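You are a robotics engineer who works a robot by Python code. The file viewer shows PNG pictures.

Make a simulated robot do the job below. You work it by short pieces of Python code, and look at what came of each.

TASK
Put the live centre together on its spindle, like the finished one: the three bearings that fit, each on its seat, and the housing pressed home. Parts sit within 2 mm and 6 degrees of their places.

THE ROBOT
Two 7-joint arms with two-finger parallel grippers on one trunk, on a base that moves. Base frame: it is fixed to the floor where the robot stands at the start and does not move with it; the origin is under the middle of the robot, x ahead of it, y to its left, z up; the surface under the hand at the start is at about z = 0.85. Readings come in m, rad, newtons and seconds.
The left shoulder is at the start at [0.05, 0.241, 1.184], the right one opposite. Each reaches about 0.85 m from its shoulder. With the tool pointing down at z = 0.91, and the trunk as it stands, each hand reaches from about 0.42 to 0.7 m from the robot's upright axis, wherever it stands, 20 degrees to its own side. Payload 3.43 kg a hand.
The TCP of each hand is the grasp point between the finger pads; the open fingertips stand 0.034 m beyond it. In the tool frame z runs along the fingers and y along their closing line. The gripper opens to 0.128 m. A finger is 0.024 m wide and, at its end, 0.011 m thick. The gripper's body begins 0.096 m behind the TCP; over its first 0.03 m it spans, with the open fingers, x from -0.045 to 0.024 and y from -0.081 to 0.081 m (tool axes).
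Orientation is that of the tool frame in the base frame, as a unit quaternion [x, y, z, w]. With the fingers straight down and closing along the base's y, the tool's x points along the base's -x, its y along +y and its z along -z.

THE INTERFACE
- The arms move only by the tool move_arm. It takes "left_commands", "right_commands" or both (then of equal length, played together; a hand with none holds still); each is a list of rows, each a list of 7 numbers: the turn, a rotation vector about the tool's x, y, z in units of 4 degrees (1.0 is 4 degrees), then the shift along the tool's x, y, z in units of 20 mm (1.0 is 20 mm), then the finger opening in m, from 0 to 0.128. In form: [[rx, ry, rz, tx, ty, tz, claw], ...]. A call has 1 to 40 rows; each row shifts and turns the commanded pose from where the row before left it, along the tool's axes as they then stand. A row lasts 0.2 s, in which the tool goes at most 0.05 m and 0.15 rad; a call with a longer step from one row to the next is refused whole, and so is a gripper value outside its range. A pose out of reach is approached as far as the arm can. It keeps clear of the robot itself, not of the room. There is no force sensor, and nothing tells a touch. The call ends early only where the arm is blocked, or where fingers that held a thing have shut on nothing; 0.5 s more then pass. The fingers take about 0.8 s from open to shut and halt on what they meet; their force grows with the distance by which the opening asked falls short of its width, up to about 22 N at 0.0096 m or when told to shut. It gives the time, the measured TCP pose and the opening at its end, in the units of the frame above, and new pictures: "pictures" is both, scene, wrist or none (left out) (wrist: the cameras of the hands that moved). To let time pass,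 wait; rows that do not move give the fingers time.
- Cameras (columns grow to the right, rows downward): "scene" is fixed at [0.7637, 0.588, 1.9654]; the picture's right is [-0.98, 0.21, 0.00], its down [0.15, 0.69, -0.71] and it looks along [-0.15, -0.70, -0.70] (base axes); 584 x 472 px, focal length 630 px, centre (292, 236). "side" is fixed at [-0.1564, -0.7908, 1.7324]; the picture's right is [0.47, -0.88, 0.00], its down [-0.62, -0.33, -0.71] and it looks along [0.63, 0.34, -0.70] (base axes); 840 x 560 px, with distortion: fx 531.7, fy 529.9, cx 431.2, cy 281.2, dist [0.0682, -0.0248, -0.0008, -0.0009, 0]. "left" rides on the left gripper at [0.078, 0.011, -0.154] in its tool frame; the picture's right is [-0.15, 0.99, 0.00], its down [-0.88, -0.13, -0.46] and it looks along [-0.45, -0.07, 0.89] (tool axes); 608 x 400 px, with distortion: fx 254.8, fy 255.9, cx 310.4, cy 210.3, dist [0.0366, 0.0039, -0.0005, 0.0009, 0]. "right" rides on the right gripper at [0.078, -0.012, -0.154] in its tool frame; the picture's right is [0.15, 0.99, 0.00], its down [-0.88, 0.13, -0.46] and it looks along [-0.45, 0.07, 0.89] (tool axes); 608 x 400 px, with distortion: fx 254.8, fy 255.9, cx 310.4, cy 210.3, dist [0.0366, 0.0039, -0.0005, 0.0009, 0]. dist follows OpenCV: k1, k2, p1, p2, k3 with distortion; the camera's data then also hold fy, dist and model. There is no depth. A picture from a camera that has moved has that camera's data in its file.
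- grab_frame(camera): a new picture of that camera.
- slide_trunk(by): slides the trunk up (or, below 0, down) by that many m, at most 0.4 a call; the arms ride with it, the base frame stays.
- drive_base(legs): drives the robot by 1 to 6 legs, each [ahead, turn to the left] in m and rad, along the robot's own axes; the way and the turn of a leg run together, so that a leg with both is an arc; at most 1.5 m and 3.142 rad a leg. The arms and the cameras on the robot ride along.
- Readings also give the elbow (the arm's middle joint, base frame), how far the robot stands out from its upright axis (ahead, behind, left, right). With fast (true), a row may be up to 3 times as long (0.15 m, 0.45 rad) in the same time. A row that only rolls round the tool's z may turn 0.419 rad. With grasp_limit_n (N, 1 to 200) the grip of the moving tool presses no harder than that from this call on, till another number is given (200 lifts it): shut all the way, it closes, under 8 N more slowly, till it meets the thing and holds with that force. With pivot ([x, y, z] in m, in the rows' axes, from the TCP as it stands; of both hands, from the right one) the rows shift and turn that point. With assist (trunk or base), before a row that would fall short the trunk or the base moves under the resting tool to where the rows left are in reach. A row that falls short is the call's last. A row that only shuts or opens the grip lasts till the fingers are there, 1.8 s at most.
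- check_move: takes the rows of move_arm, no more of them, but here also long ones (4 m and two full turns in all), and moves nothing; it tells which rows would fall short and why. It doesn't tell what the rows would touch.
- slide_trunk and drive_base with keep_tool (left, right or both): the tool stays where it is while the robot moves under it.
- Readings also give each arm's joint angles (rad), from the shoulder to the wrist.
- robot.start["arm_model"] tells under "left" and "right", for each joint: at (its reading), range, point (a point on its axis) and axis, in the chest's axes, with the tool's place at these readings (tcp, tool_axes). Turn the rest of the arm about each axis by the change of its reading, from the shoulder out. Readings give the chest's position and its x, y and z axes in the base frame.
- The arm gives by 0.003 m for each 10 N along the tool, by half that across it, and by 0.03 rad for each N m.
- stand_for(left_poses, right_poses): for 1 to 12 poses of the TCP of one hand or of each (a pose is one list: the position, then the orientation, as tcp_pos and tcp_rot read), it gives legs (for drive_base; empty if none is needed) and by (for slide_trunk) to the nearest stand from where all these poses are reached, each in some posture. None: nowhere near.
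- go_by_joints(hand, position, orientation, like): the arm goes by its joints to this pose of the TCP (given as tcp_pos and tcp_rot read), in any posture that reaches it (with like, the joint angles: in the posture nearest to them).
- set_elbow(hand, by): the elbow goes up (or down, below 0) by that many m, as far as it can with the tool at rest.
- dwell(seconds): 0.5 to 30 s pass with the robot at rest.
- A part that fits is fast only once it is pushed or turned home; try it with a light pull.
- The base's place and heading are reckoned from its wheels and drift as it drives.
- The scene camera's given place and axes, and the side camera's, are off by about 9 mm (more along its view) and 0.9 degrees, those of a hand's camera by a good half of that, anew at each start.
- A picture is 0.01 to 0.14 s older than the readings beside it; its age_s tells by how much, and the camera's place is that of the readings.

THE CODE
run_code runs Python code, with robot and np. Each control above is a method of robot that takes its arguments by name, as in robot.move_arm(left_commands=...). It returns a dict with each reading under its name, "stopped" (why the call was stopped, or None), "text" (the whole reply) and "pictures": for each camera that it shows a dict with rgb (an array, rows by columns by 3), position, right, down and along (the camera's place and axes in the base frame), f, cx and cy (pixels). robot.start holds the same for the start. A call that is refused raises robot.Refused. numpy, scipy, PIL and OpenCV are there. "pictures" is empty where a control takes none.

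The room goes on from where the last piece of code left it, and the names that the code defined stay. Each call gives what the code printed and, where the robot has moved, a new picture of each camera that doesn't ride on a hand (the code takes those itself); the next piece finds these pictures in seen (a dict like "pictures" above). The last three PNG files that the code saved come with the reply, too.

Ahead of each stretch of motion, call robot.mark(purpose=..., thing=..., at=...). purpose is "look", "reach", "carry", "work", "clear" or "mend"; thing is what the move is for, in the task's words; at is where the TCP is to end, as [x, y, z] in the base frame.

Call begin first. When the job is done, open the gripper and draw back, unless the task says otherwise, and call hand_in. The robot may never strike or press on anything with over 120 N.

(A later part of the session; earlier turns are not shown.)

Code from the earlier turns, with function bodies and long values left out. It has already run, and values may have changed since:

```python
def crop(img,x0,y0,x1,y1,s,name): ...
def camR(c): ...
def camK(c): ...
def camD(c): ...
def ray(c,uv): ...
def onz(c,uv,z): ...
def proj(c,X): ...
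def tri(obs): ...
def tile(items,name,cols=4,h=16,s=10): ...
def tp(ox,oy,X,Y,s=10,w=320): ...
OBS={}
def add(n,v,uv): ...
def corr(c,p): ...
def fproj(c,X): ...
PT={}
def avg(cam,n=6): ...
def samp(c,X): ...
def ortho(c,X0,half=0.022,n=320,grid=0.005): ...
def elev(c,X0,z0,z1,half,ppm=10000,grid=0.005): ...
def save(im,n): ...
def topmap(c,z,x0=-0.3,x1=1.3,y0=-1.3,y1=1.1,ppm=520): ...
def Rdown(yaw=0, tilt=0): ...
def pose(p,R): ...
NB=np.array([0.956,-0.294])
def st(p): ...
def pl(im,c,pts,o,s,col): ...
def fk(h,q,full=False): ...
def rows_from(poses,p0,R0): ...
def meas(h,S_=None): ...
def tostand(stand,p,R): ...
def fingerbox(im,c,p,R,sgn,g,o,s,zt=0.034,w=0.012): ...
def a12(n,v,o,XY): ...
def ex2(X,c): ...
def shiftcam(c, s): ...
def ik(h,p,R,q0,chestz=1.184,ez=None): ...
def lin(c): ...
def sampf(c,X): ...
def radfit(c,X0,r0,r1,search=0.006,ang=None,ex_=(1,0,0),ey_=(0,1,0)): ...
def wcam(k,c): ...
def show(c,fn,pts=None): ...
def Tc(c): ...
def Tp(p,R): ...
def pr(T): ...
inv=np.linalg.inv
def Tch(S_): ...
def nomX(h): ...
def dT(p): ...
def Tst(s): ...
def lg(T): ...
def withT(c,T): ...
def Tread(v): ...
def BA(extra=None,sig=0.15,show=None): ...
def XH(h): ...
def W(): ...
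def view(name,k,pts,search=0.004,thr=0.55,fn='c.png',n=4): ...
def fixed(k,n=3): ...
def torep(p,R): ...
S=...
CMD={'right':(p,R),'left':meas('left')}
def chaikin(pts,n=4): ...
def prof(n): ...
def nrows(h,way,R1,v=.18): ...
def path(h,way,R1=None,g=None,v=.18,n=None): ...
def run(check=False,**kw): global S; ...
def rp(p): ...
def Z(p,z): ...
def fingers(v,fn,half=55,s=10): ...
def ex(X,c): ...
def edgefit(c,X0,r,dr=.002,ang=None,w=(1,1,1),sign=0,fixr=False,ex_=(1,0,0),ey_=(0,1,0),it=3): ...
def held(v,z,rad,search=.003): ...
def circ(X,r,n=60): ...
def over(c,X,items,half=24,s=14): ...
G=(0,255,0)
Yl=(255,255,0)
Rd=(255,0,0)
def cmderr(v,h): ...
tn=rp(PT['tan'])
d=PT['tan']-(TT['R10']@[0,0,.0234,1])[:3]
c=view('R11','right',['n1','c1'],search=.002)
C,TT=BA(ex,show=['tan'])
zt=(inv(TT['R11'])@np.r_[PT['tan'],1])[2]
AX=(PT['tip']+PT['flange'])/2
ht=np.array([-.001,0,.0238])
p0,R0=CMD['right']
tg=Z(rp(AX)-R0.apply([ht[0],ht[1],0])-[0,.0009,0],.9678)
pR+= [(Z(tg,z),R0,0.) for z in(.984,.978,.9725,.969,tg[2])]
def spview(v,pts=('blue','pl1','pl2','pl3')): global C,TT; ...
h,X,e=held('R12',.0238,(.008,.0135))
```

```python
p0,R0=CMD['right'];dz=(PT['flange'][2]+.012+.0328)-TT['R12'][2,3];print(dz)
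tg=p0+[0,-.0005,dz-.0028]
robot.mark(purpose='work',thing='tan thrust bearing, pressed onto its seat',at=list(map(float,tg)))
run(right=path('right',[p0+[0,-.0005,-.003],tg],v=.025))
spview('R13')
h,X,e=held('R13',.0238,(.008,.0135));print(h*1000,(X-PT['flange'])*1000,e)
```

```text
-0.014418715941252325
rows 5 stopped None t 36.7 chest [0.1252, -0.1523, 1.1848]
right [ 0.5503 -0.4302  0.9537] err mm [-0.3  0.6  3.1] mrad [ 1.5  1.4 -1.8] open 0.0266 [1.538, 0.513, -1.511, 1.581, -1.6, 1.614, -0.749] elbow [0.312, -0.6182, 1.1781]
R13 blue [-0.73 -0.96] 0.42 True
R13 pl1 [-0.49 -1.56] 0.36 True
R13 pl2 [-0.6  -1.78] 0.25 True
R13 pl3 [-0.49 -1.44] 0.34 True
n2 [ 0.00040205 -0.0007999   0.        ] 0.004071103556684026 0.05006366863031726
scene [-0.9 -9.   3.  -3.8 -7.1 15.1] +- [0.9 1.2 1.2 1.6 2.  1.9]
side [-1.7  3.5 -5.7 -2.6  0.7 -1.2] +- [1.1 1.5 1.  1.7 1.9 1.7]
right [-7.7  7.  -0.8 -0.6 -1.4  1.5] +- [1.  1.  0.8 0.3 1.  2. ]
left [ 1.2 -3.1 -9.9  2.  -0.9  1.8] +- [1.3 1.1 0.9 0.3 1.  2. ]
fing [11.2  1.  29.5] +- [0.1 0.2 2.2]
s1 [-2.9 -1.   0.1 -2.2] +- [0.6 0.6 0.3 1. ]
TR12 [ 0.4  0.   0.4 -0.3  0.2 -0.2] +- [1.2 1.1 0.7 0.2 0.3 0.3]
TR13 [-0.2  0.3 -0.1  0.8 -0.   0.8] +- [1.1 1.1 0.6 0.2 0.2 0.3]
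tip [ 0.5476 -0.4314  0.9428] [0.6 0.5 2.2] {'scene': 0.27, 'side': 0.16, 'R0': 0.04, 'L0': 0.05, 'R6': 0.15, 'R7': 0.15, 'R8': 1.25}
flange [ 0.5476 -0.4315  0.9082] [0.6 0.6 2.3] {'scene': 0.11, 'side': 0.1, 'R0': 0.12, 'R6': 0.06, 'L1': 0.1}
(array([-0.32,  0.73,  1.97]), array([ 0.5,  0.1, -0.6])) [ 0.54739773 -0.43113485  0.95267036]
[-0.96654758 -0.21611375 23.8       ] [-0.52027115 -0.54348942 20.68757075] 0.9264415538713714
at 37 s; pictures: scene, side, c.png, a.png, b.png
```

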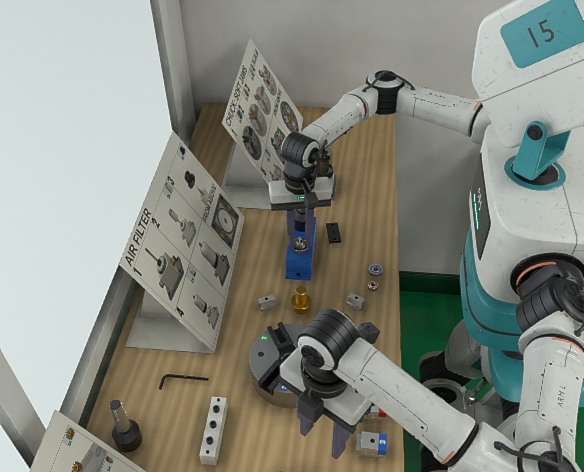

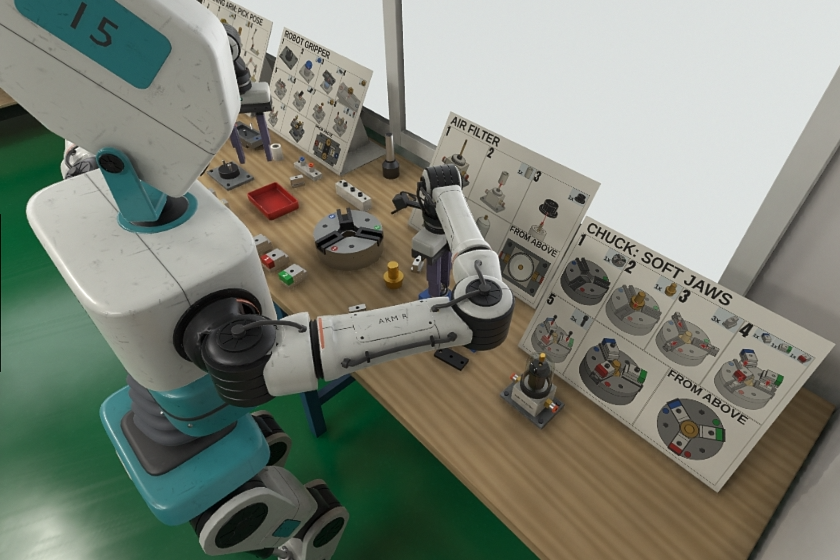

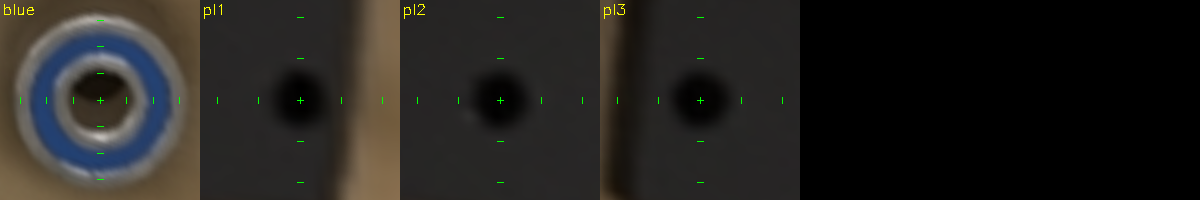

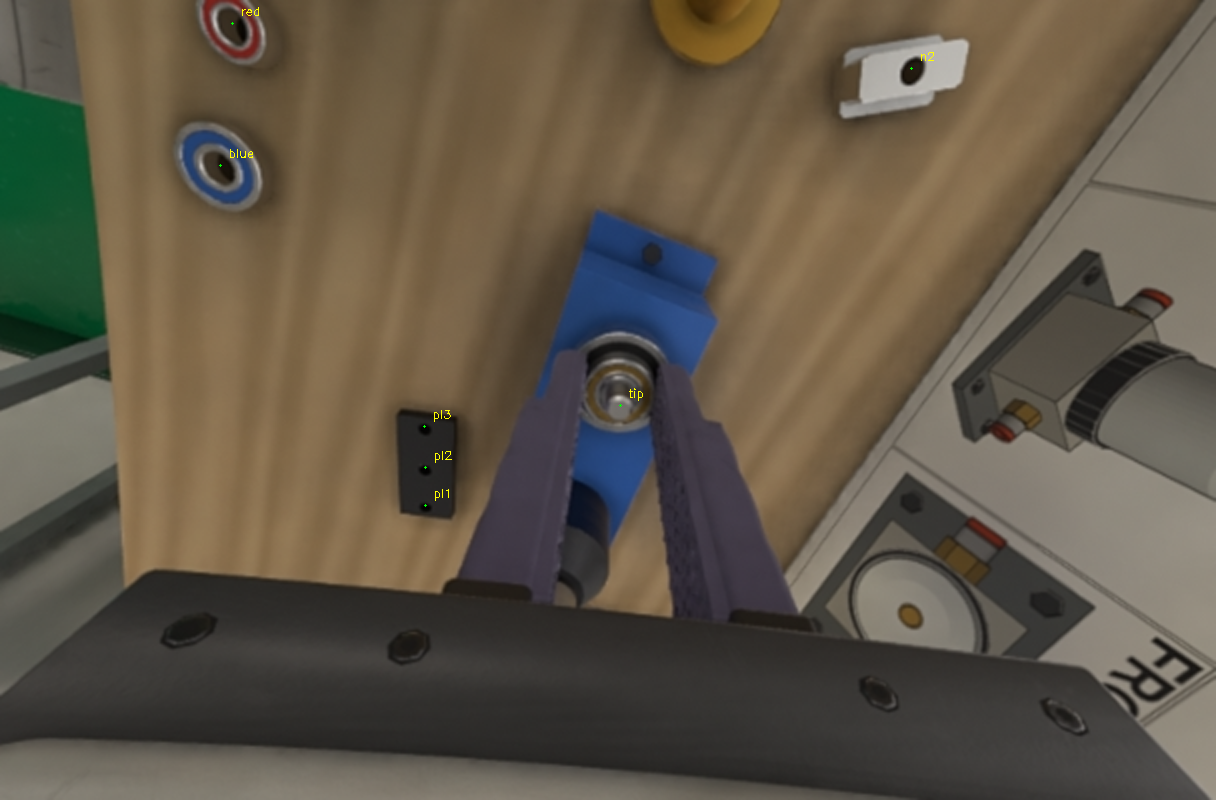

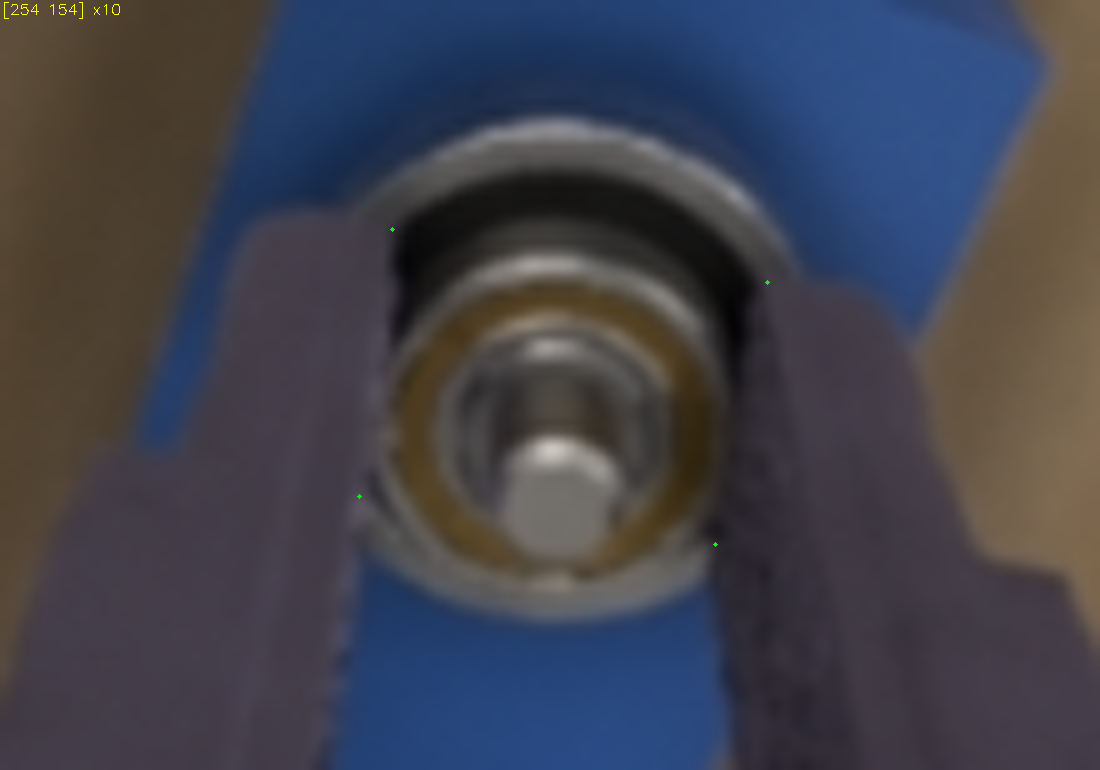

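```python
p0,R0=CMD['right'];rd=rp(PT['red'])+[-.0004,0,0]
robot.mark(purpose='clear',thing='tan thrust bearing',at=list(map(float,p0+[0,0,.005])))
run(right=[(p0+[0,0,.002],R0,.037)]*2+[(p0+[0,0,.005],R0,.037)])
assert S['right_opening']>.033
pR=path('right',[Z(p0,1.015),[.46,-.375,1.005],Z(rd,.985),Z(rd,.914)],v=.18)
robot.mark(purpose='reach',thing='small red bearing',at=list(map(float,Z(rd,.887))))
run(right=pR)
c=view('R14','right',['red','blue'],search=.004);show(c,'a.png')
fingers('R14','b.png')
print(cmderr('R14','right'),(inv(TT['R14'])@np.r_[PT['red'],1])*1000)
print(edgefit(c,onz(c,OBS['red'].get('R14',(310,190)),PT['red'][2]),.005,.0012,sign=1),edgefit(c,PT['blue'],.006,.0015,sign=1))
```

```text
rows 3 stopped None t 37.8 chest [0.1263, -0.1533, 1.1854]
right [ 0.5512 -0.4311  0.9548] err mm [ 0.6 -0.3 -0.8] mrad [ 1.5  1.4 -1.8] open 0.0375 [1.541, 0.517, -1.51, 1.585, -1.597, 1.618, -0.749] elbow [0.3101, -0.6192, 1.1743]
rows 11 stopped None t 40.5 chest [0.1262, -0.1533, 1.1849]
right [ 0.4019 -0.3213  0.9151] err mm [0.3 1.1 1.1] mrad [ 1.5  1.4 -1.8] open 0.0375 [1.503, 0.489, -1.625, 2.178, -1.669, 1.536, -0.124] elbow [0.3185, -0.6093, 1.1658]
R14 red [-0.16  0.87] 0.43 True
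R14 blue [0.03 0.61] 0.58 False
(array([0.18, 1.22, 0.88]), array([ 0.3,  1.3, -1. ])) [-1.20582034e+00  3.96858172e-01  4.95346794e+01  1.00000000e+03]
(array([ 0.3992166 , -0.32229837,  0.86545784]), np.float64(0.005015877851187166), 0.09913399171050258) (array([ 0.3782803 , -0.36944622,  0.86319979]), np.float64(0.005870853873889091), 0.09853664120486566)
at 40 s; pictures: scene, side, c.png, a.png, b.png
```

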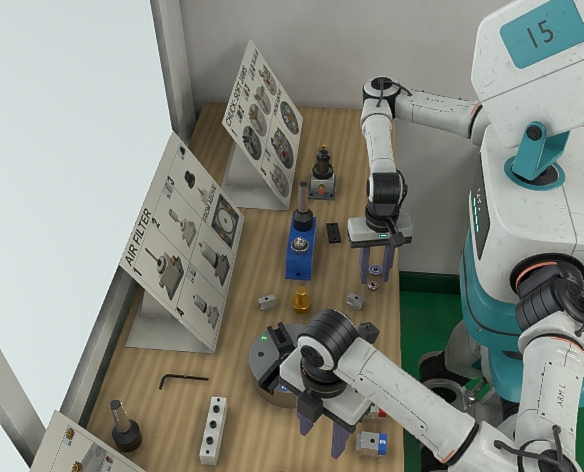

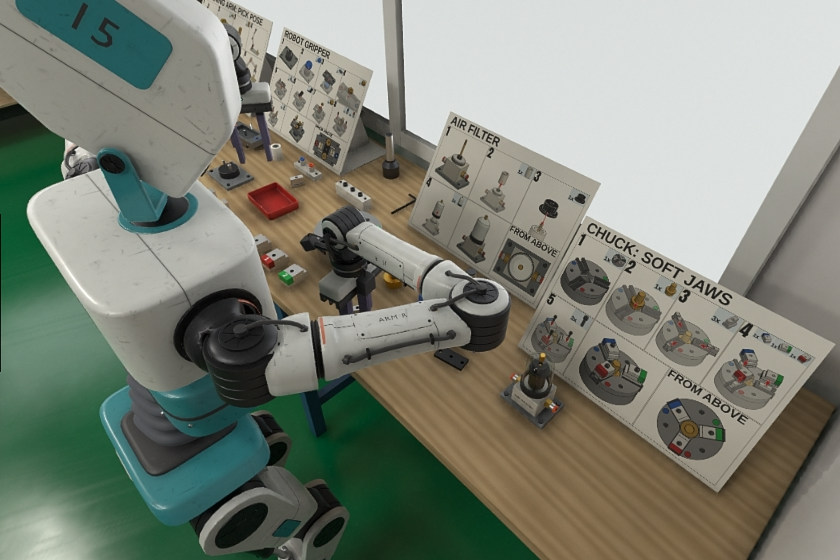

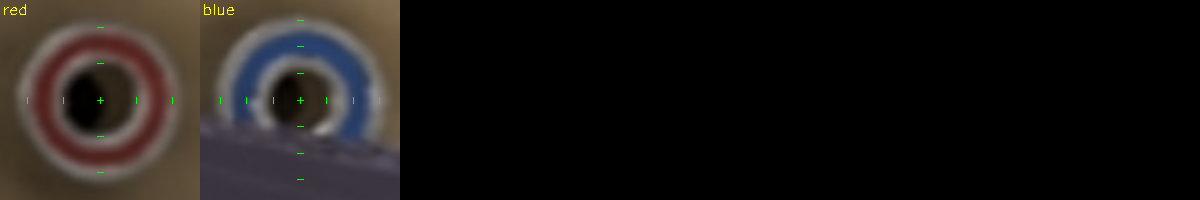

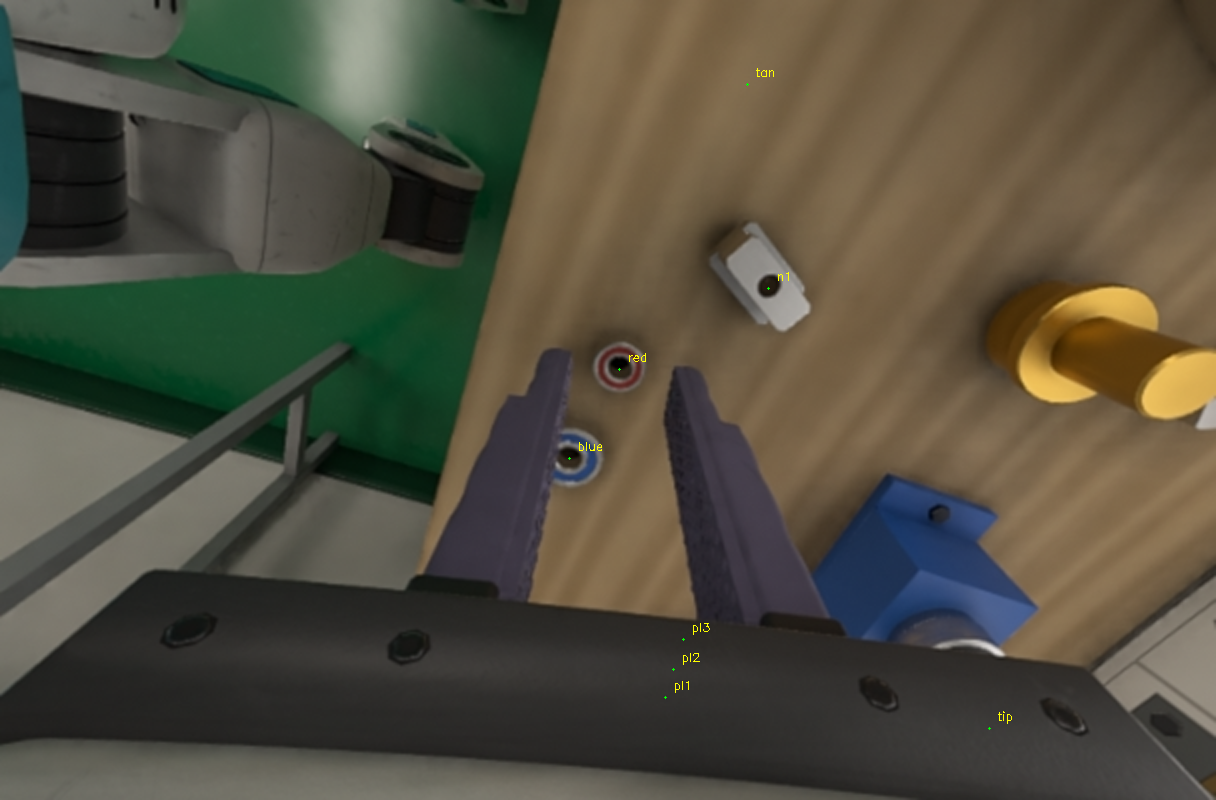

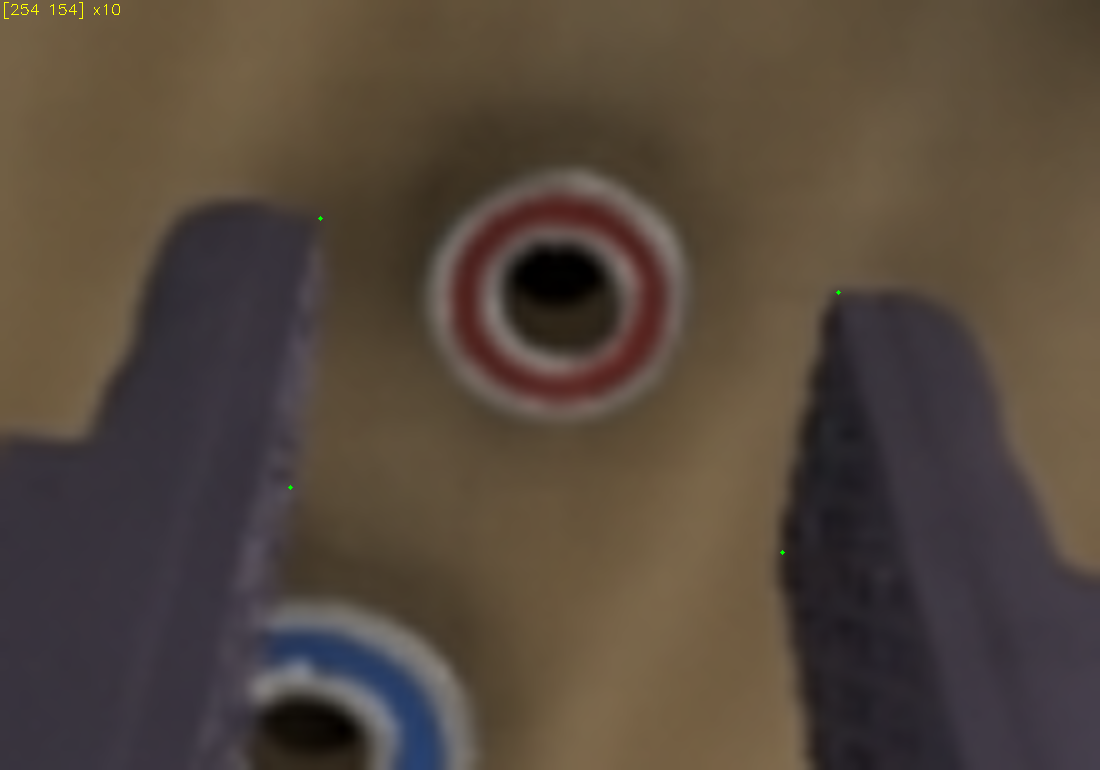

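```python
X,r,e=edgefit(c,PT['n1'],.004,.002,sign=1);print(X-PT['n1'],r,e);add('n1','R14',fproj(c,X)[0])
C,TT=BA(ex,show=['red'])
d=PT['red']-(TT['R14']@[0,0,.021,1])[:3];print(d*1000)
p0,R0=CMD['right'];tg=p0+d
run(right=path('right',[p0+[d[0],d[1],-.01],tg],v=.05)+[(tg,R0,0.0)])
c=view('R15','right',[]);show(c,'a.png')
X,r,e=edgefit(c,PT['n1'],.004,.002,sign=1);print(X-PT['n1'],r,e);add('n1','R15',fproj(c,X)[0])
C,TT=BA(ex,show=['red'])
fingers('R15','b.png')
zt=(inv(TT['R15'])@np.r_[PT['red'],1])[2]
h,X,e=held('R15',zt,(.0055,.0105));print(cmderr('R15','right'),h,e)
for v,XX in(('R14',PT['red']),('R15',X)):
    print(v,edgefit(C[v],XX,.005,.0012,sign=1),edgefit(C[v],XX,.0095,.001,w=(0,1,1),sign=1))
```

```text
[-0.00013914  0.00108517  0.        ] 0.004062124197199475 0.049692334335441936
scene [-0.9 -8.9  2.9 -3.9 -7.2 15. ] +- [0.9 1.2 1.2 1.6 2.  1.9]
side [-1.8  3.5 -5.6 -2.6  0.6 -1.3] +- [1.1 1.5 1.  1.7 1.9 1.7]
right [-7.5  7.1 -0.7 -0.6 -1.4  1.5] +- [1.  1.  0.8 0.3 1.  2. ]
left [ 1.2 -3.  -9.9  2.  -0.9  1.8] +- [1.3 1.1 0.9 0.3 1.  2. ]
fing [11.2  1.  29.5] +- [0.1 0.2 2.2]
s1 [-2.9 -1.1  0.1 -2.2] +- [0.6 0.6 0.3 1. ]
TR13 [-0.1  0.3 -0.2  0.9 -0.1  0.8] +- [1.1 1.1 0.6 0.2 0.2 0.3]
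TR14 [-0.1 -0.   0.3 -0.8  0.2 -0. ] +- [1.3 1.3 1.2 0.3 0.2 0.4]
red [ 0.3993 -0.3232  0.8655] [0.5 0.5 2.2] {'scene': 0.01, 'side': 0.21, 'R0': 0.14, 'L0': 0.19, 'R1': 0.03, 'L1': 0.11, 'R6': 0.17, 'R14': 0.04}
tip [ 0.5475 -0.4315  0.9427] [0.6 0.5 2.2] {'scene': 0.28, 'side': 0.16, 'R0': 0.05, 'L0': 0.04, 'R6': 0.15, 'R7': 0.15, 'R8': 1.26}
[  0.10400058  -0.32745652 -28.52715375]
rows 5 stopped None t 42.4 chest [0.1263, -0.1533, 1.1849]
right [ 0.4019 -0.323   0.8855] err mm [ 0.2 -0.2  0. ] mrad [-1.4  1.5 -0.5] open 0.0206 [1.449, 0.487, -1.677, 2.161, -1.752, 1.497, -0.129] elbow [0.3143, -0.6089, 1.1504]
[0.00012762 0.00028733 0.        ] 0.004121938328911786 0.055116406714364616
scene [-1.  -8.9  2.9 -3.9 -7.2 15. ] +- [0.9 1.2 1.2 1.6 2.  1.9]
side [-1.8  3.5 -5.6 -2.6  0.6 -1.4] +- [1.1 1.5 1.  1.7 1.9 1.7]
right [-7.4  7.1 -0.7 -0.6 -1.3  1.6] +- [1.  1.  0.8 0.3 1.  2. ]
left [ 1.2 -3.  -9.9  2.  -0.9  1.8] +- [1.3 1.1 0.9 0.3 1.  2. ]
fing [11.2  1.  29.5] +- [0.1 0.2 2.2]
s1 [-2.9 -1.1  0.1 -2.2] +- [0.6 0.6 0.3 1. ]
TR14 [-0.1 -0.   0.3 -0.8  0.2 -0. ] +- [1.3 1.3 1.2 0.3 0.2 0.4]
TR15 [-0.  -0.   0.  -0.2 -0.1 -0. ] +- [1.3 1.3 1.3 0.3 0.3 0.5]
red [ 0.3993 -0.3232  0.8654] [0.5 0.5 2.2] {'scene': 0.01, 'side': 0.21, 'R0': 0.13, 'L0': 0.19, 'R1': 0.03, 'L1': 0.11, 'R6': 0.17, 'R14': 0.04}
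tip [ 0.5475 -0.4315  0.9427] [0.6 0.5 2.2] {'scene': 0.28, 'side': 0.16, 'R0': 0.05, 'L0': 0.04, 'R6': 0.15, 'R7': 0.16, 'R8': 1.27}
(array([ 0.4 ,  0.09, -0.64]), array([-0.9,  1.1, -1. ])) [ 0.00026382 -0.00020421  0.01949575] 0.7835894736446827
R14 (array([ 0.39934305, -0.32321319,  0.86542761]), np.float64(0.005014944358120694), 0.09737494629716371) (array([ 0.39924295, -0.32329473,  0.86542761]), np.float64(0.009171540615731494), 0.07429936869951952)
R15 (array([ 0.3994348 , -0.32311305,  0.86542775]), np.float64(0.005189321231080485), 0.12536708532421428) (array([ 0.39917269, -0.32332788,  0.86542775]), np.float64(0.00930321822363367), 0.09896476849897573)
at 42 s; pictures: scene, side, a.png, b.png
```

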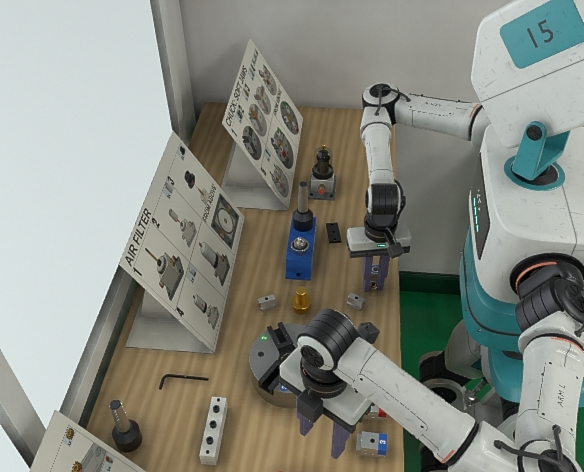

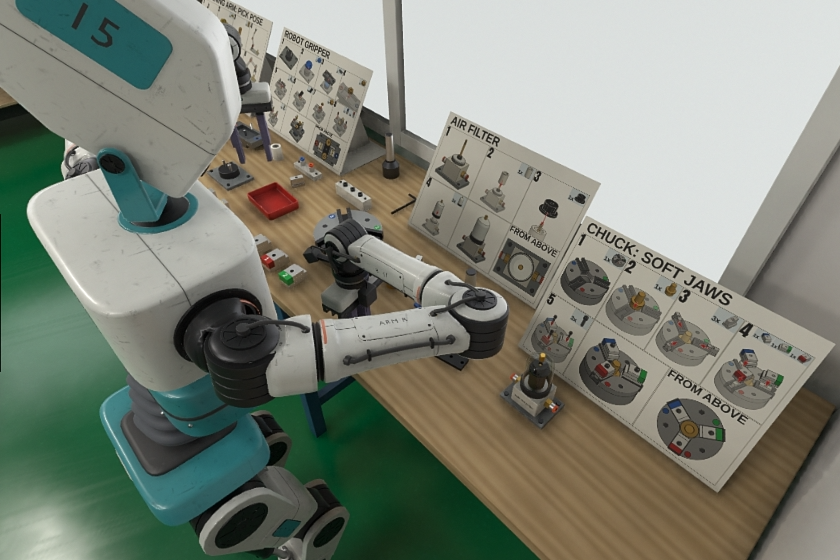

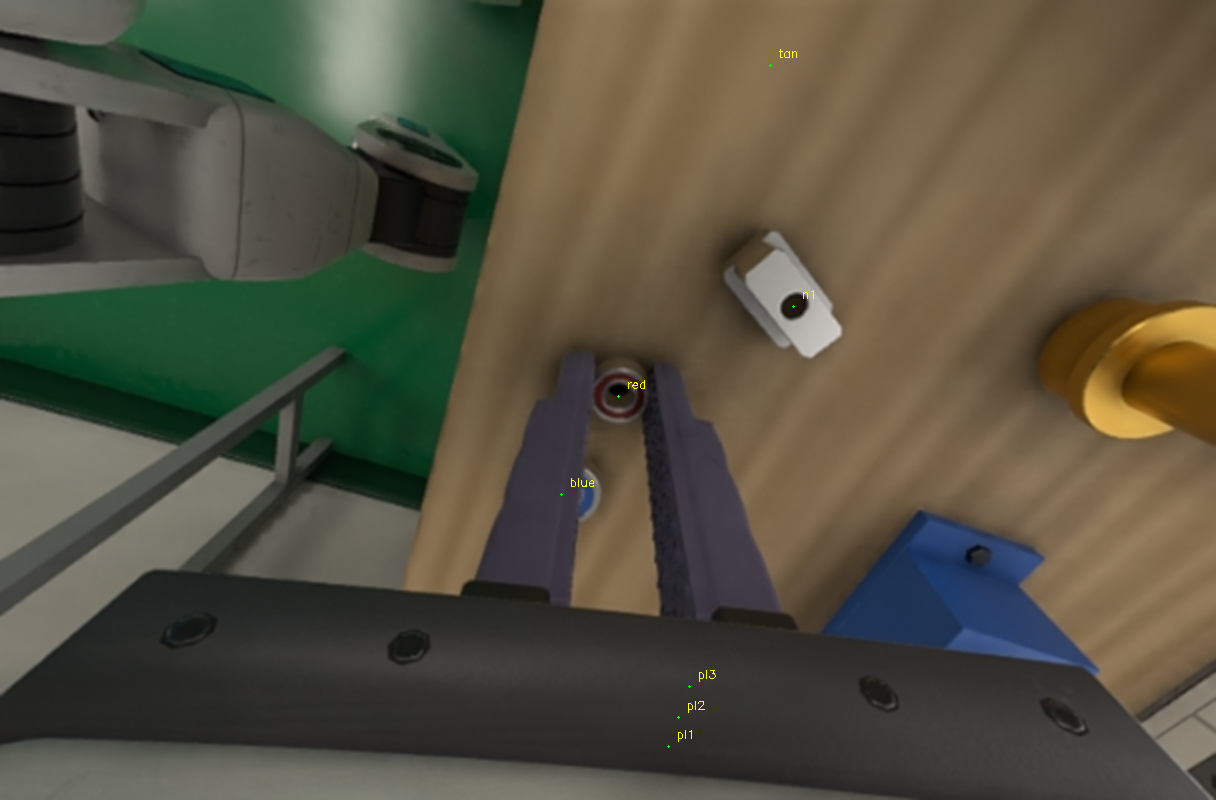

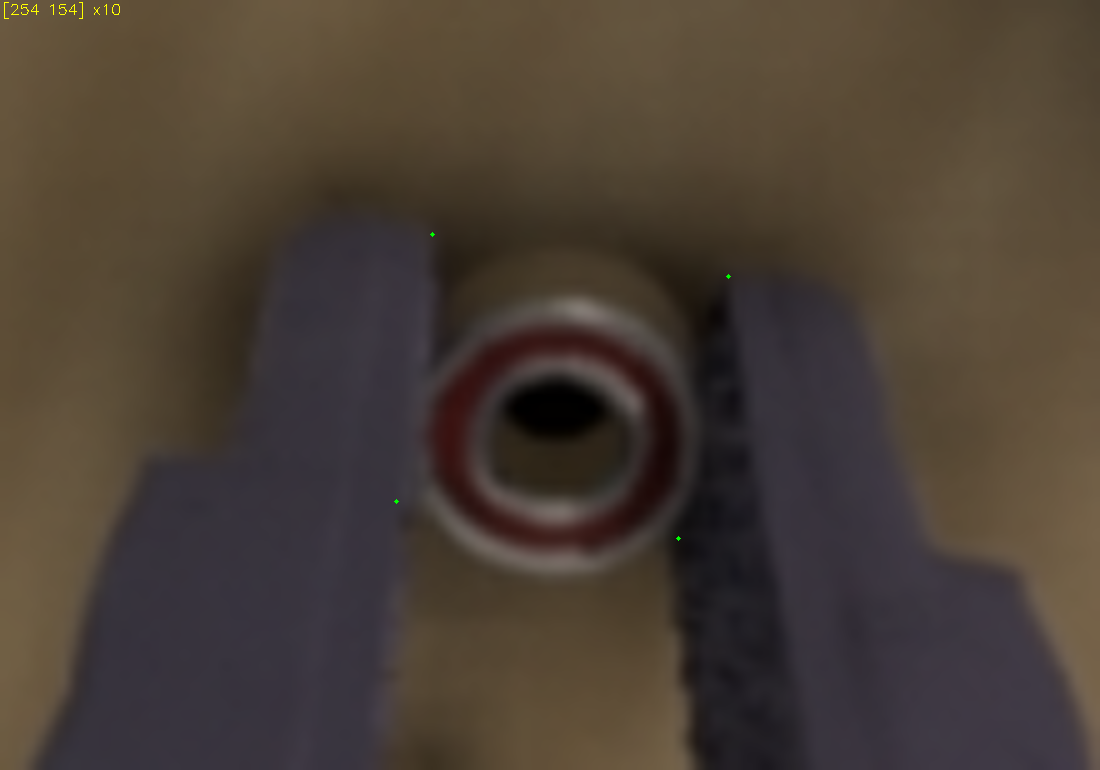

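```python
AX=(PT['tip']+PT['flange'])/2
hr=np.array([.00026,-.00015,.0195]);p0,R0=CMD['right']
tg=Z(rp(AX)-R0.apply([hr[0],hr[1],0])-[.0002,.0015,0],.9805)
robot.mark(purpose='carry',thing='small red bearing',at=list(map(float,Z(tg,.961))))
pR=path('right',[Z(p0,.985),[.475,-.375,1.02],Z(tg,1.02),tg],v=.17)
print(np.round([p for p,_,_ in pR],3))
run(right=pR)
spview('R16')
h,X,e=held('R16',.0195,(.0055,.0105));print(h*1000,(X-AX)*1000,e)
c=C['R16'];print(edgefit(c,PT['flange']+[0,0,.012],.01775,.0012,ang=np.linspace(35,135,40),sign=1,fixr=True)[0]-PT['flange'])
```

```text
[[ 0.402 -0.323  0.892]
 [ 0.402 -0.323  0.907]
 [ 0.402 -0.323  0.929]
 [ 0.405 -0.325  0.958]
 [ 0.417 -0.334  0.986]
 [ 0.439 -0.349  1.003]
 [ 0.464 -0.367  1.012]
 [ 0.489 -0.386  1.018]
 [ 0.515 -0.405  1.02 ]
 [ 0.538 -0.423  1.016]
 [ 0.55  -0.432  1.002]
 [ 0.55  -0.432  0.987]
 [ 0.55  -0.432  0.98 ]]
rows 13 stopped None t 45.4 chest [0.1264, -0.1533, 1.1849]
right [ 0.551  -0.4307  0.9801] err mm [ 0.6  1.4 -0.4] mrad [-1.4  1.5 -0.5] open 0.0206 [1.587, 0.513, -1.492, 1.58, -1.557, 1.658, -0.75] elbow [0.3128, -0.6137, 1.1896]
R16 blue [-0.04 -0.27] 0.42 True
R16 pl1 [ 0.38 -0.32] 0.34 True
R16 pl2 [ 0.24 -0.33] 0.25 True
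R16 pl3 [ 0.15 -0.26] 0.42 True
n2 [ 6.09210768e-05 -8.75264183e-05  0.00000000e+00] 0.004076202406526004 0.10135185411506038
scene [-1.  -8.9  3.  -4.  -7.3 14.9] +- [0.9 1.2 1.2 1.6 2.  1.9]
side [-1.8  3.5 -5.6 -2.6  0.6 -1.4] +- [1.1 1.5 1.  1.7 1.9 1.7]
right [-7.4  7.  -0.6 -0.6 -1.3  1.6] +- [1.  1.  0.8 0.3 1.  2. ]
left [ 1.2 -3.  -9.8  2.  -0.9  1.8] +- [1.3 1.1 0.9 0.3 1.  2. ]
fing [11.2  1.  29.5] +- [0.1 0.2 2.2]
s1 [-3.  -1.1  0.1 -2.2] +- [0.6 0.6 0.3 1. ]
TR15 [-0.  -0.   0.  -0.2 -0.1 -0. ] +- [1.3 1.3 1.3 0.3 0.3 0.5]
TR16 [-0.3 -0.1  0.7  0.1 -0.2  0.1] +- [1.2 1.1 0.6 0.2 0.3 0.3]
tip [ 0.5475 -0.4315  0.9427] [0.6 0.5 2.2] {'scene': 0.28, 'side': 0.16, 'R0': 0.05, 'L0': 0.04, 'R6': 0.15, 'R7': 0.16, 'R8': 1.27}
flange [ 0.5476 -0.4316  0.9081] [0.6 0.6 2.2] {'scene': 0.12, 'side': 0.1, 'R0': 0.13, 'R6': 0.07, 'L1': 0.1}
(array([-0.02,  0.89, -0.93]), array([-1.2,  0.3, -0.5])) [ 0.54746642 -0.43237994  0.97966242]
[ 0.31785136 -0.14737165 19.5       ] [-0.2367589  -0.56752862 34.76489359] 0.7307563815119241
[-0.00052403 -0.00045337  0.012     ]
at 45 s; pictures: scene, side, c.png, a.png, b.png
```

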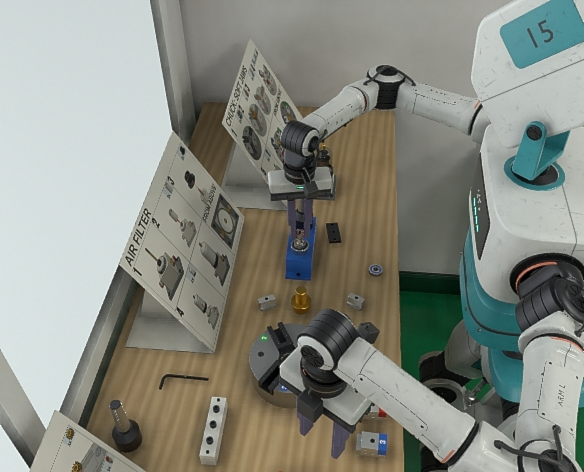

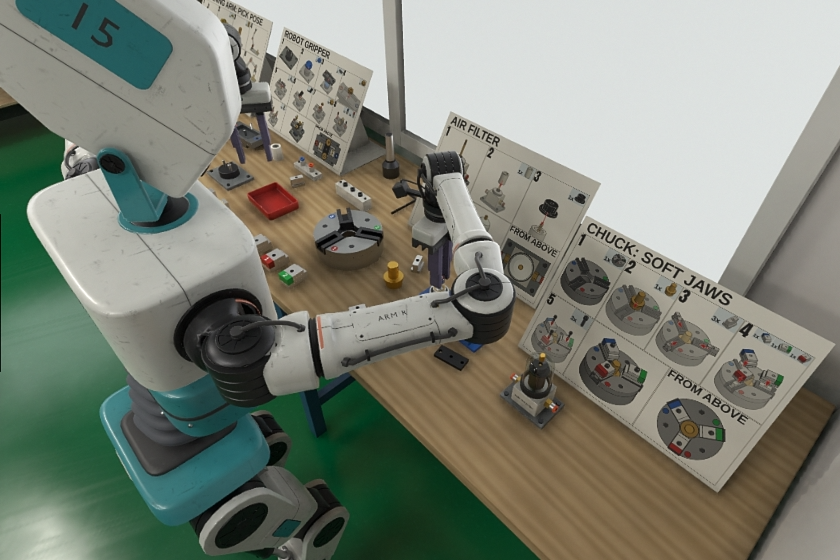

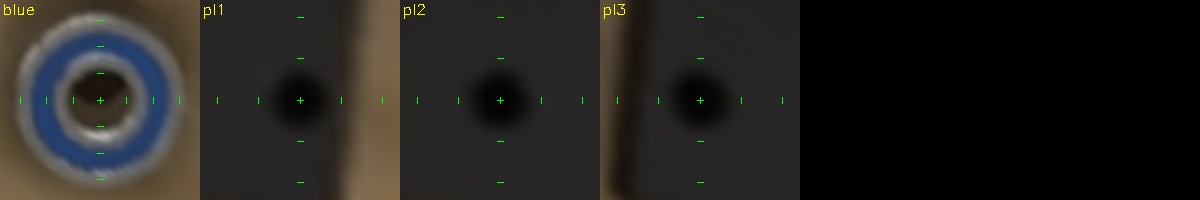

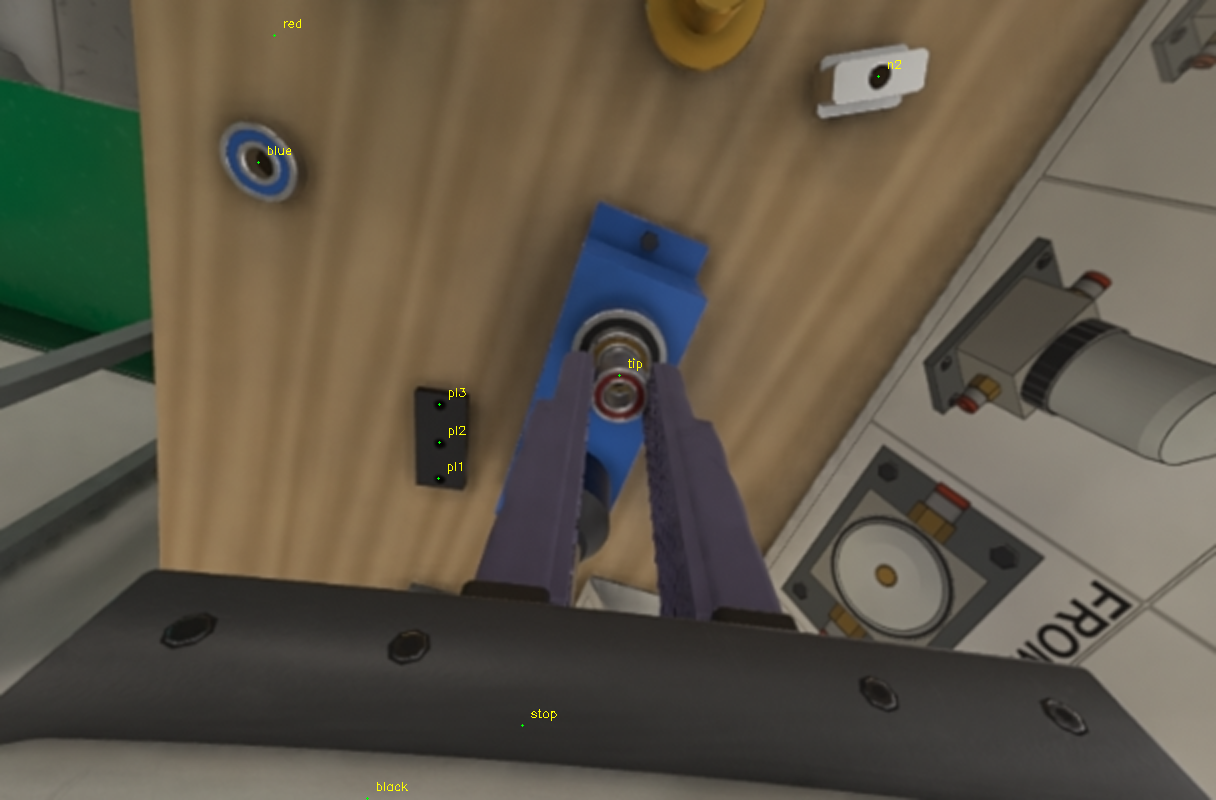

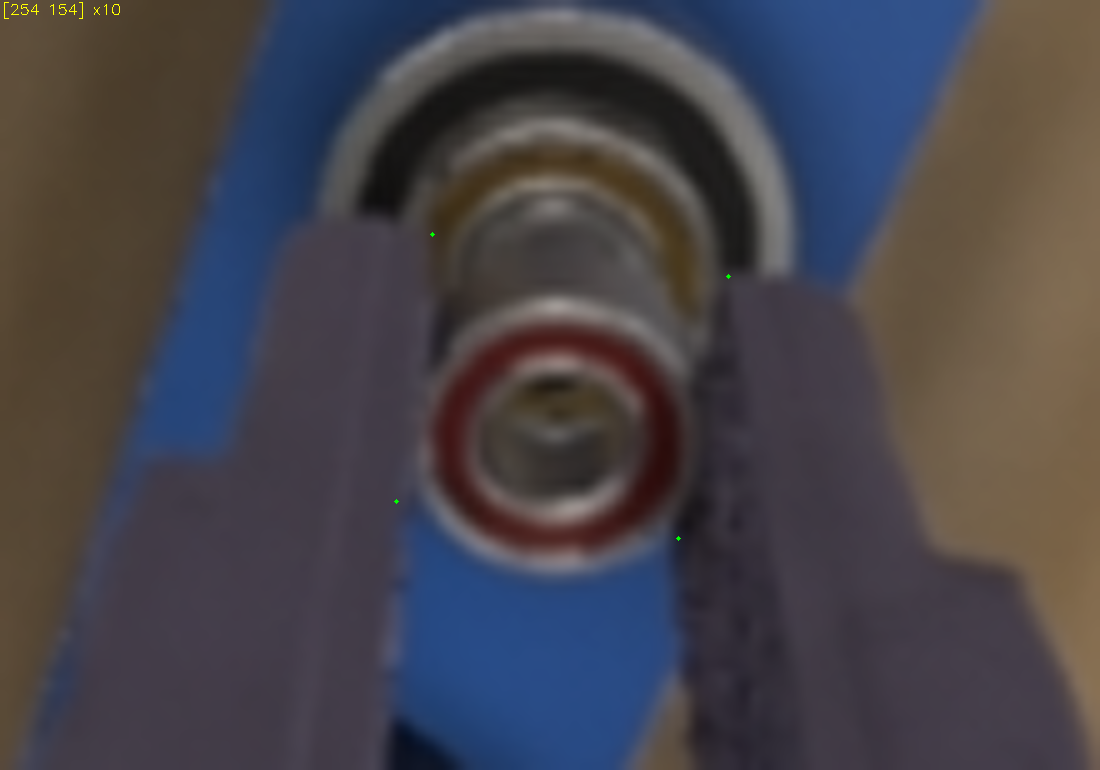

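```python
p0,R0=CMD['right'];dz=(PT['flange'][2]+.021+.032)-TT['R16'][2,3];print(dz)
tg=p0+[.0001,.0003,dz-.0026]
robot.mark(purpose='work',thing='small red bearing, pressed onto its seat',at=list(map(float,tg)))
run(right=path('right',[p0+[.0001,.0003,-.002],tg],v=.022))
spview('R17')
h,X,e=held('R17',.0195,(.0055,.0105));print(h*1000,(X-PT['flange'])*1000,e)
```

```text
-0.01855279189831982
rows 7 stopped None t 47.1 chest [0.125, -0.1532, 1.1843]
right [ 0.5507 -0.4315  0.962 ] err mm [0.2 0.3 2.7] mrad [ 0.1  2.8 -1.8] open 0.0206 [1.555, 0.51, -1.508, 1.576, -1.585, 1.628, -0.75] elbow [0.317, -0.6163, 1.1817]
R17 blue [-0.77 -0.58] 0.44 True
R17 pl1 [-0.72 -0.91] 0.39 True
R17 pl2 [-0.67 -0.93] 0.25 True
R17 pl3 [-0.75 -0.9 ] 0.41 True
n2 [-0.00033339 -0.0007388   0.        ] 0.00403210446510079 0.051824118348141865
scene [-0.9 -8.9  3.  -4.  -7.2 15. ] +- [0.9 1.2 1.2 1.6 2.  1.9]
side [-1.8  3.5 -5.6 -2.6  0.6 -1.3] +- [1.1 1.5 1.  1.7 1.9 1.7]
right [-7.4  7.1 -0.6 -0.6 -1.3  1.5] +- [1.  1.  0.8 0.3 1.  2. ]
left [ 1.2 -3.1 -9.8  2.  -0.9  1.8] +- [1.3 1.1 0.9 0.3 1.  2. ]
fing [11.2  1.  29.5] +- [0.1 0.2 2.2]
s1 [-3.  -1.1  0.1 -2.2] +- [0.6 0.6 0.3 1. ]
TR16 [-0.3 -0.1  0.8  0.1 -0.2  0. ] +- [1.1 1.1 0.6 0.2 0.2 0.2]
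TR17 [-0.6  0.3 -0.5  0.6  0.3  0.3] +- [1.2 1.  0.6 0.2 0.2 0.2]
tip [ 0.5475 -0.4315  0.9427] [0.6 0.5 2.2] {'scene': 0.28, 'side': 0.16, 'R0': 0.05, 'L0': 0.04, 'R6': 0.15, 'R7': 0.17, 'R8': 1.28}
flange [ 0.5476 -0.4316  0.9082] [0.6 0.6 2.2] {'scene': 0.12, 'side': 0.1, 'R0': 0.13, 'R6': 0.07, 'L1': 0.1}
(array([0.38, 1.17, 1.71]), array([-0.8,  1.8, -1.7])) [ 0.54796411 -0.43177198  0.96114342]
[ 0.35810572 -0.15293714 19.5       ] [ 0.25153836  0.14064167 33.48556753] 0.7449588907387751
at 47 s; pictures: scene, side, c.png, a.png, b.png
```

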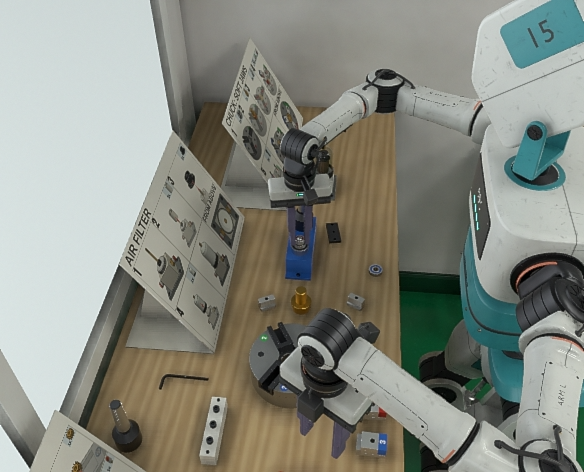

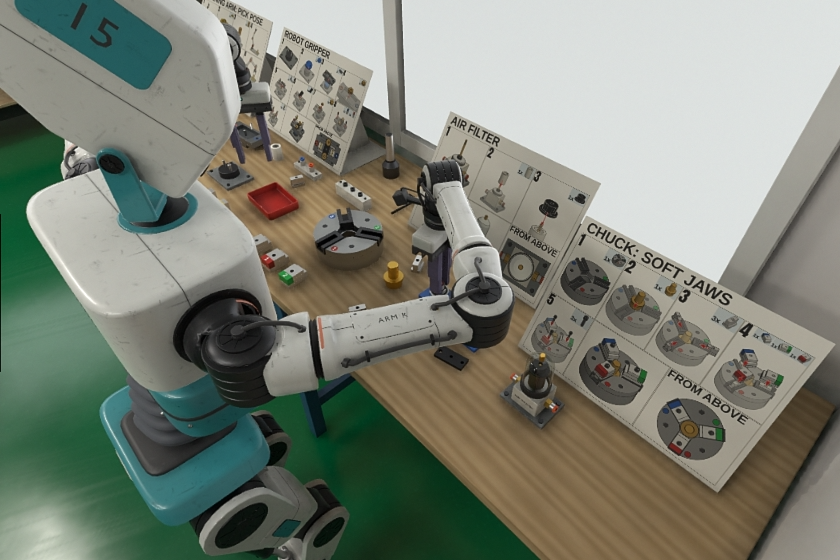

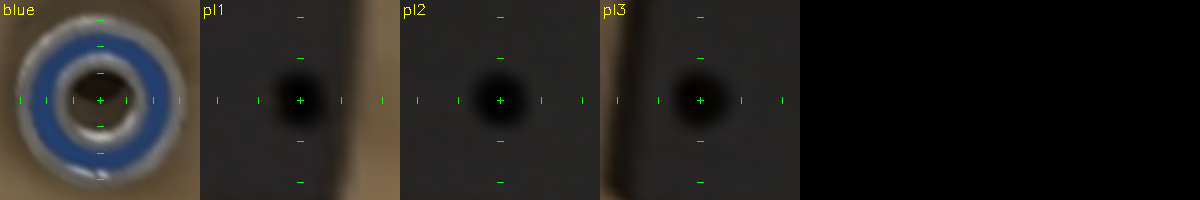

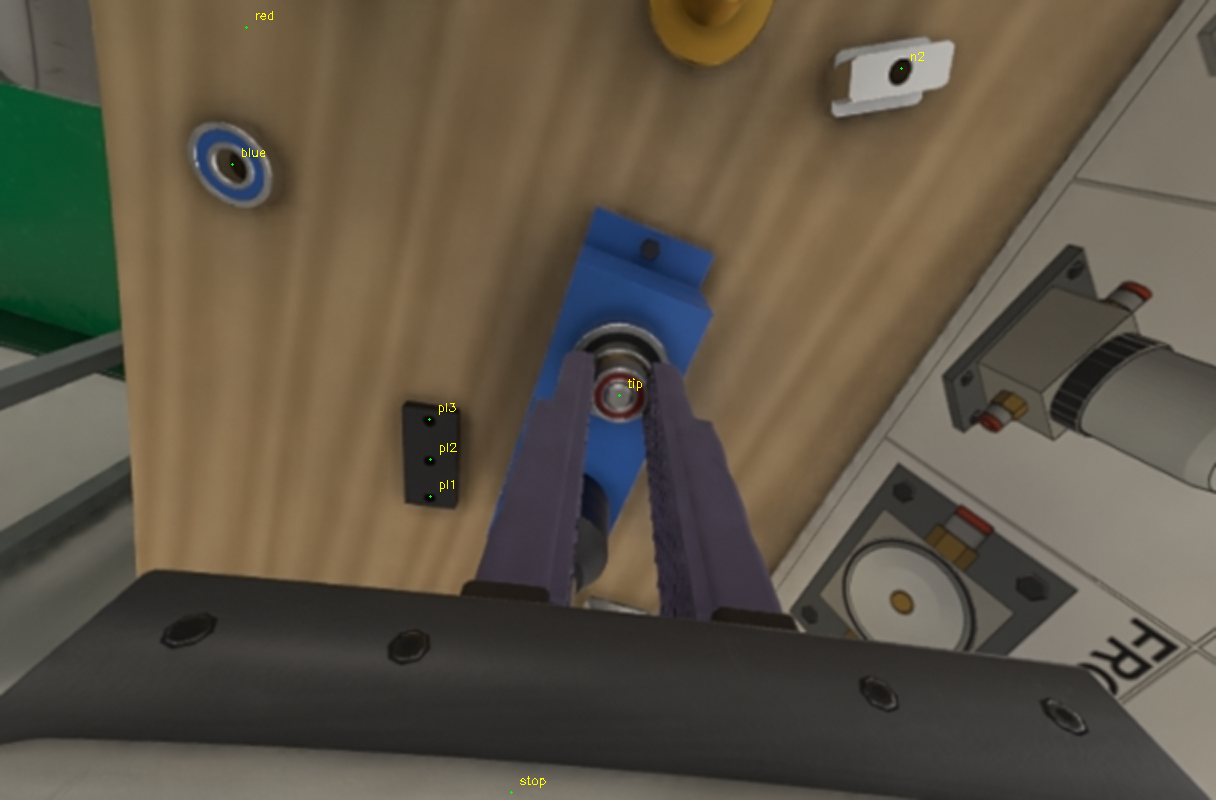

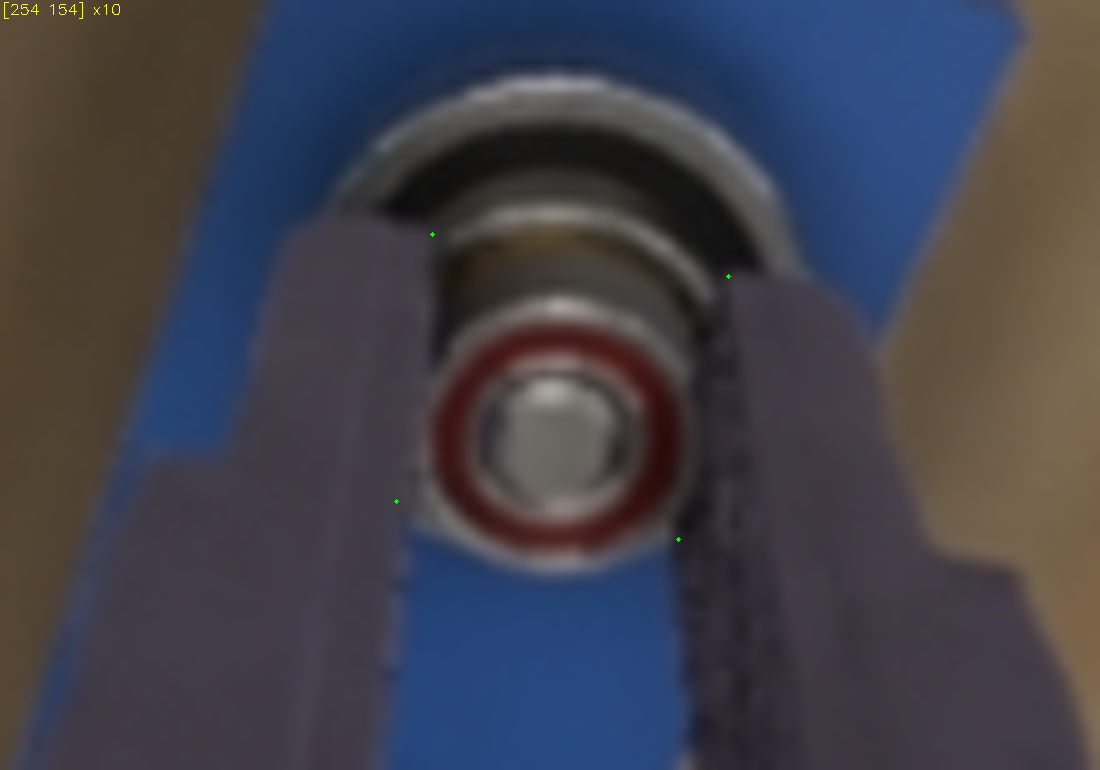

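```python
p0,R0=CMD['right'];park=np.array([.455,-.372,1.015])
robot.mark(purpose='clear',thing='small red bearing',at=list(map(float,park)))
pre=[(p0+[0,0,.002],R0,.034)]*2+[(p0+[0,0,.005],R0,.034)]
run(right=pre);assert S['right_opening']>.03
run(right=path('right',[Z(p0,1.015),park],Rdown(-50),v=.16))
cs=fixed('side');cc=fixed('scene')
F=PT['flange']
its=[(F,.021,G),(F+[0,0,.012],.021,G),(F+[0,0,.021],.014,Yl),(F+[0,0,.0335],.011,Rd)]
save(over(cc,F+[0,0,.015],its,half=18,s=16),'a.png')
print('RG base corner',st(onz(C['side'],(337,175),.853)),'housing',st(PT['htop']))
def szline(obs):
    A=[];b=[]
    for c,uv in obs:
        d=ray(c,uv);o=c['position'];n=np.array([-d[2],d[:2]@NB]);n/=np.linalg.norm(n);A.append(n);b.append(n@[o[:2]@NB,o[2]])
    return np.linalg.lstsq(np.array(A),np.array(b),rcond=None)[0]
print('glass lower edge s,z',szline([(C['side'],(430,140)),(C['scene'],(80,358)),(C['L2'],(30,311))]))
crop(cs['rgb'],320,90,460,230,7,'b.png')
```

```text
rows 3 stopped None t 48.0 chest [0.1255, -0.1533, 1.1842]
right [ 0.5523 -0.4314  0.9622] err mm [ 1.8  0.4 -2.1] mrad [ 0.1  2.8 -1.8] open 0.0345 [1.559, 0.511, -1.506, 1.574, -1.581, 1.632, -0.752] elbow [0.3173, -0.6182, 1.1818]
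rows 8 stopped None t 50.0 chest [0.1259, -0.1537, 1.1843]
right [ 0.4574 -0.3704  1.0147] err mm [ 2.4  1.6 -0.3] mrad [-5.4  2.5 -1. ] open 0.0345 [1.644, 0.557, -1.431, 1.977, -1.442, 1.714, -1.168] elbow [0.3037, -0.6263, 1.2095]
RG base corner [0.817 0.332] housing [0.932 0.227]
glass lower edge s,z [1.05428774 0.92459208]
at 50 s; pictures: scene, side, a.png, b.png
```

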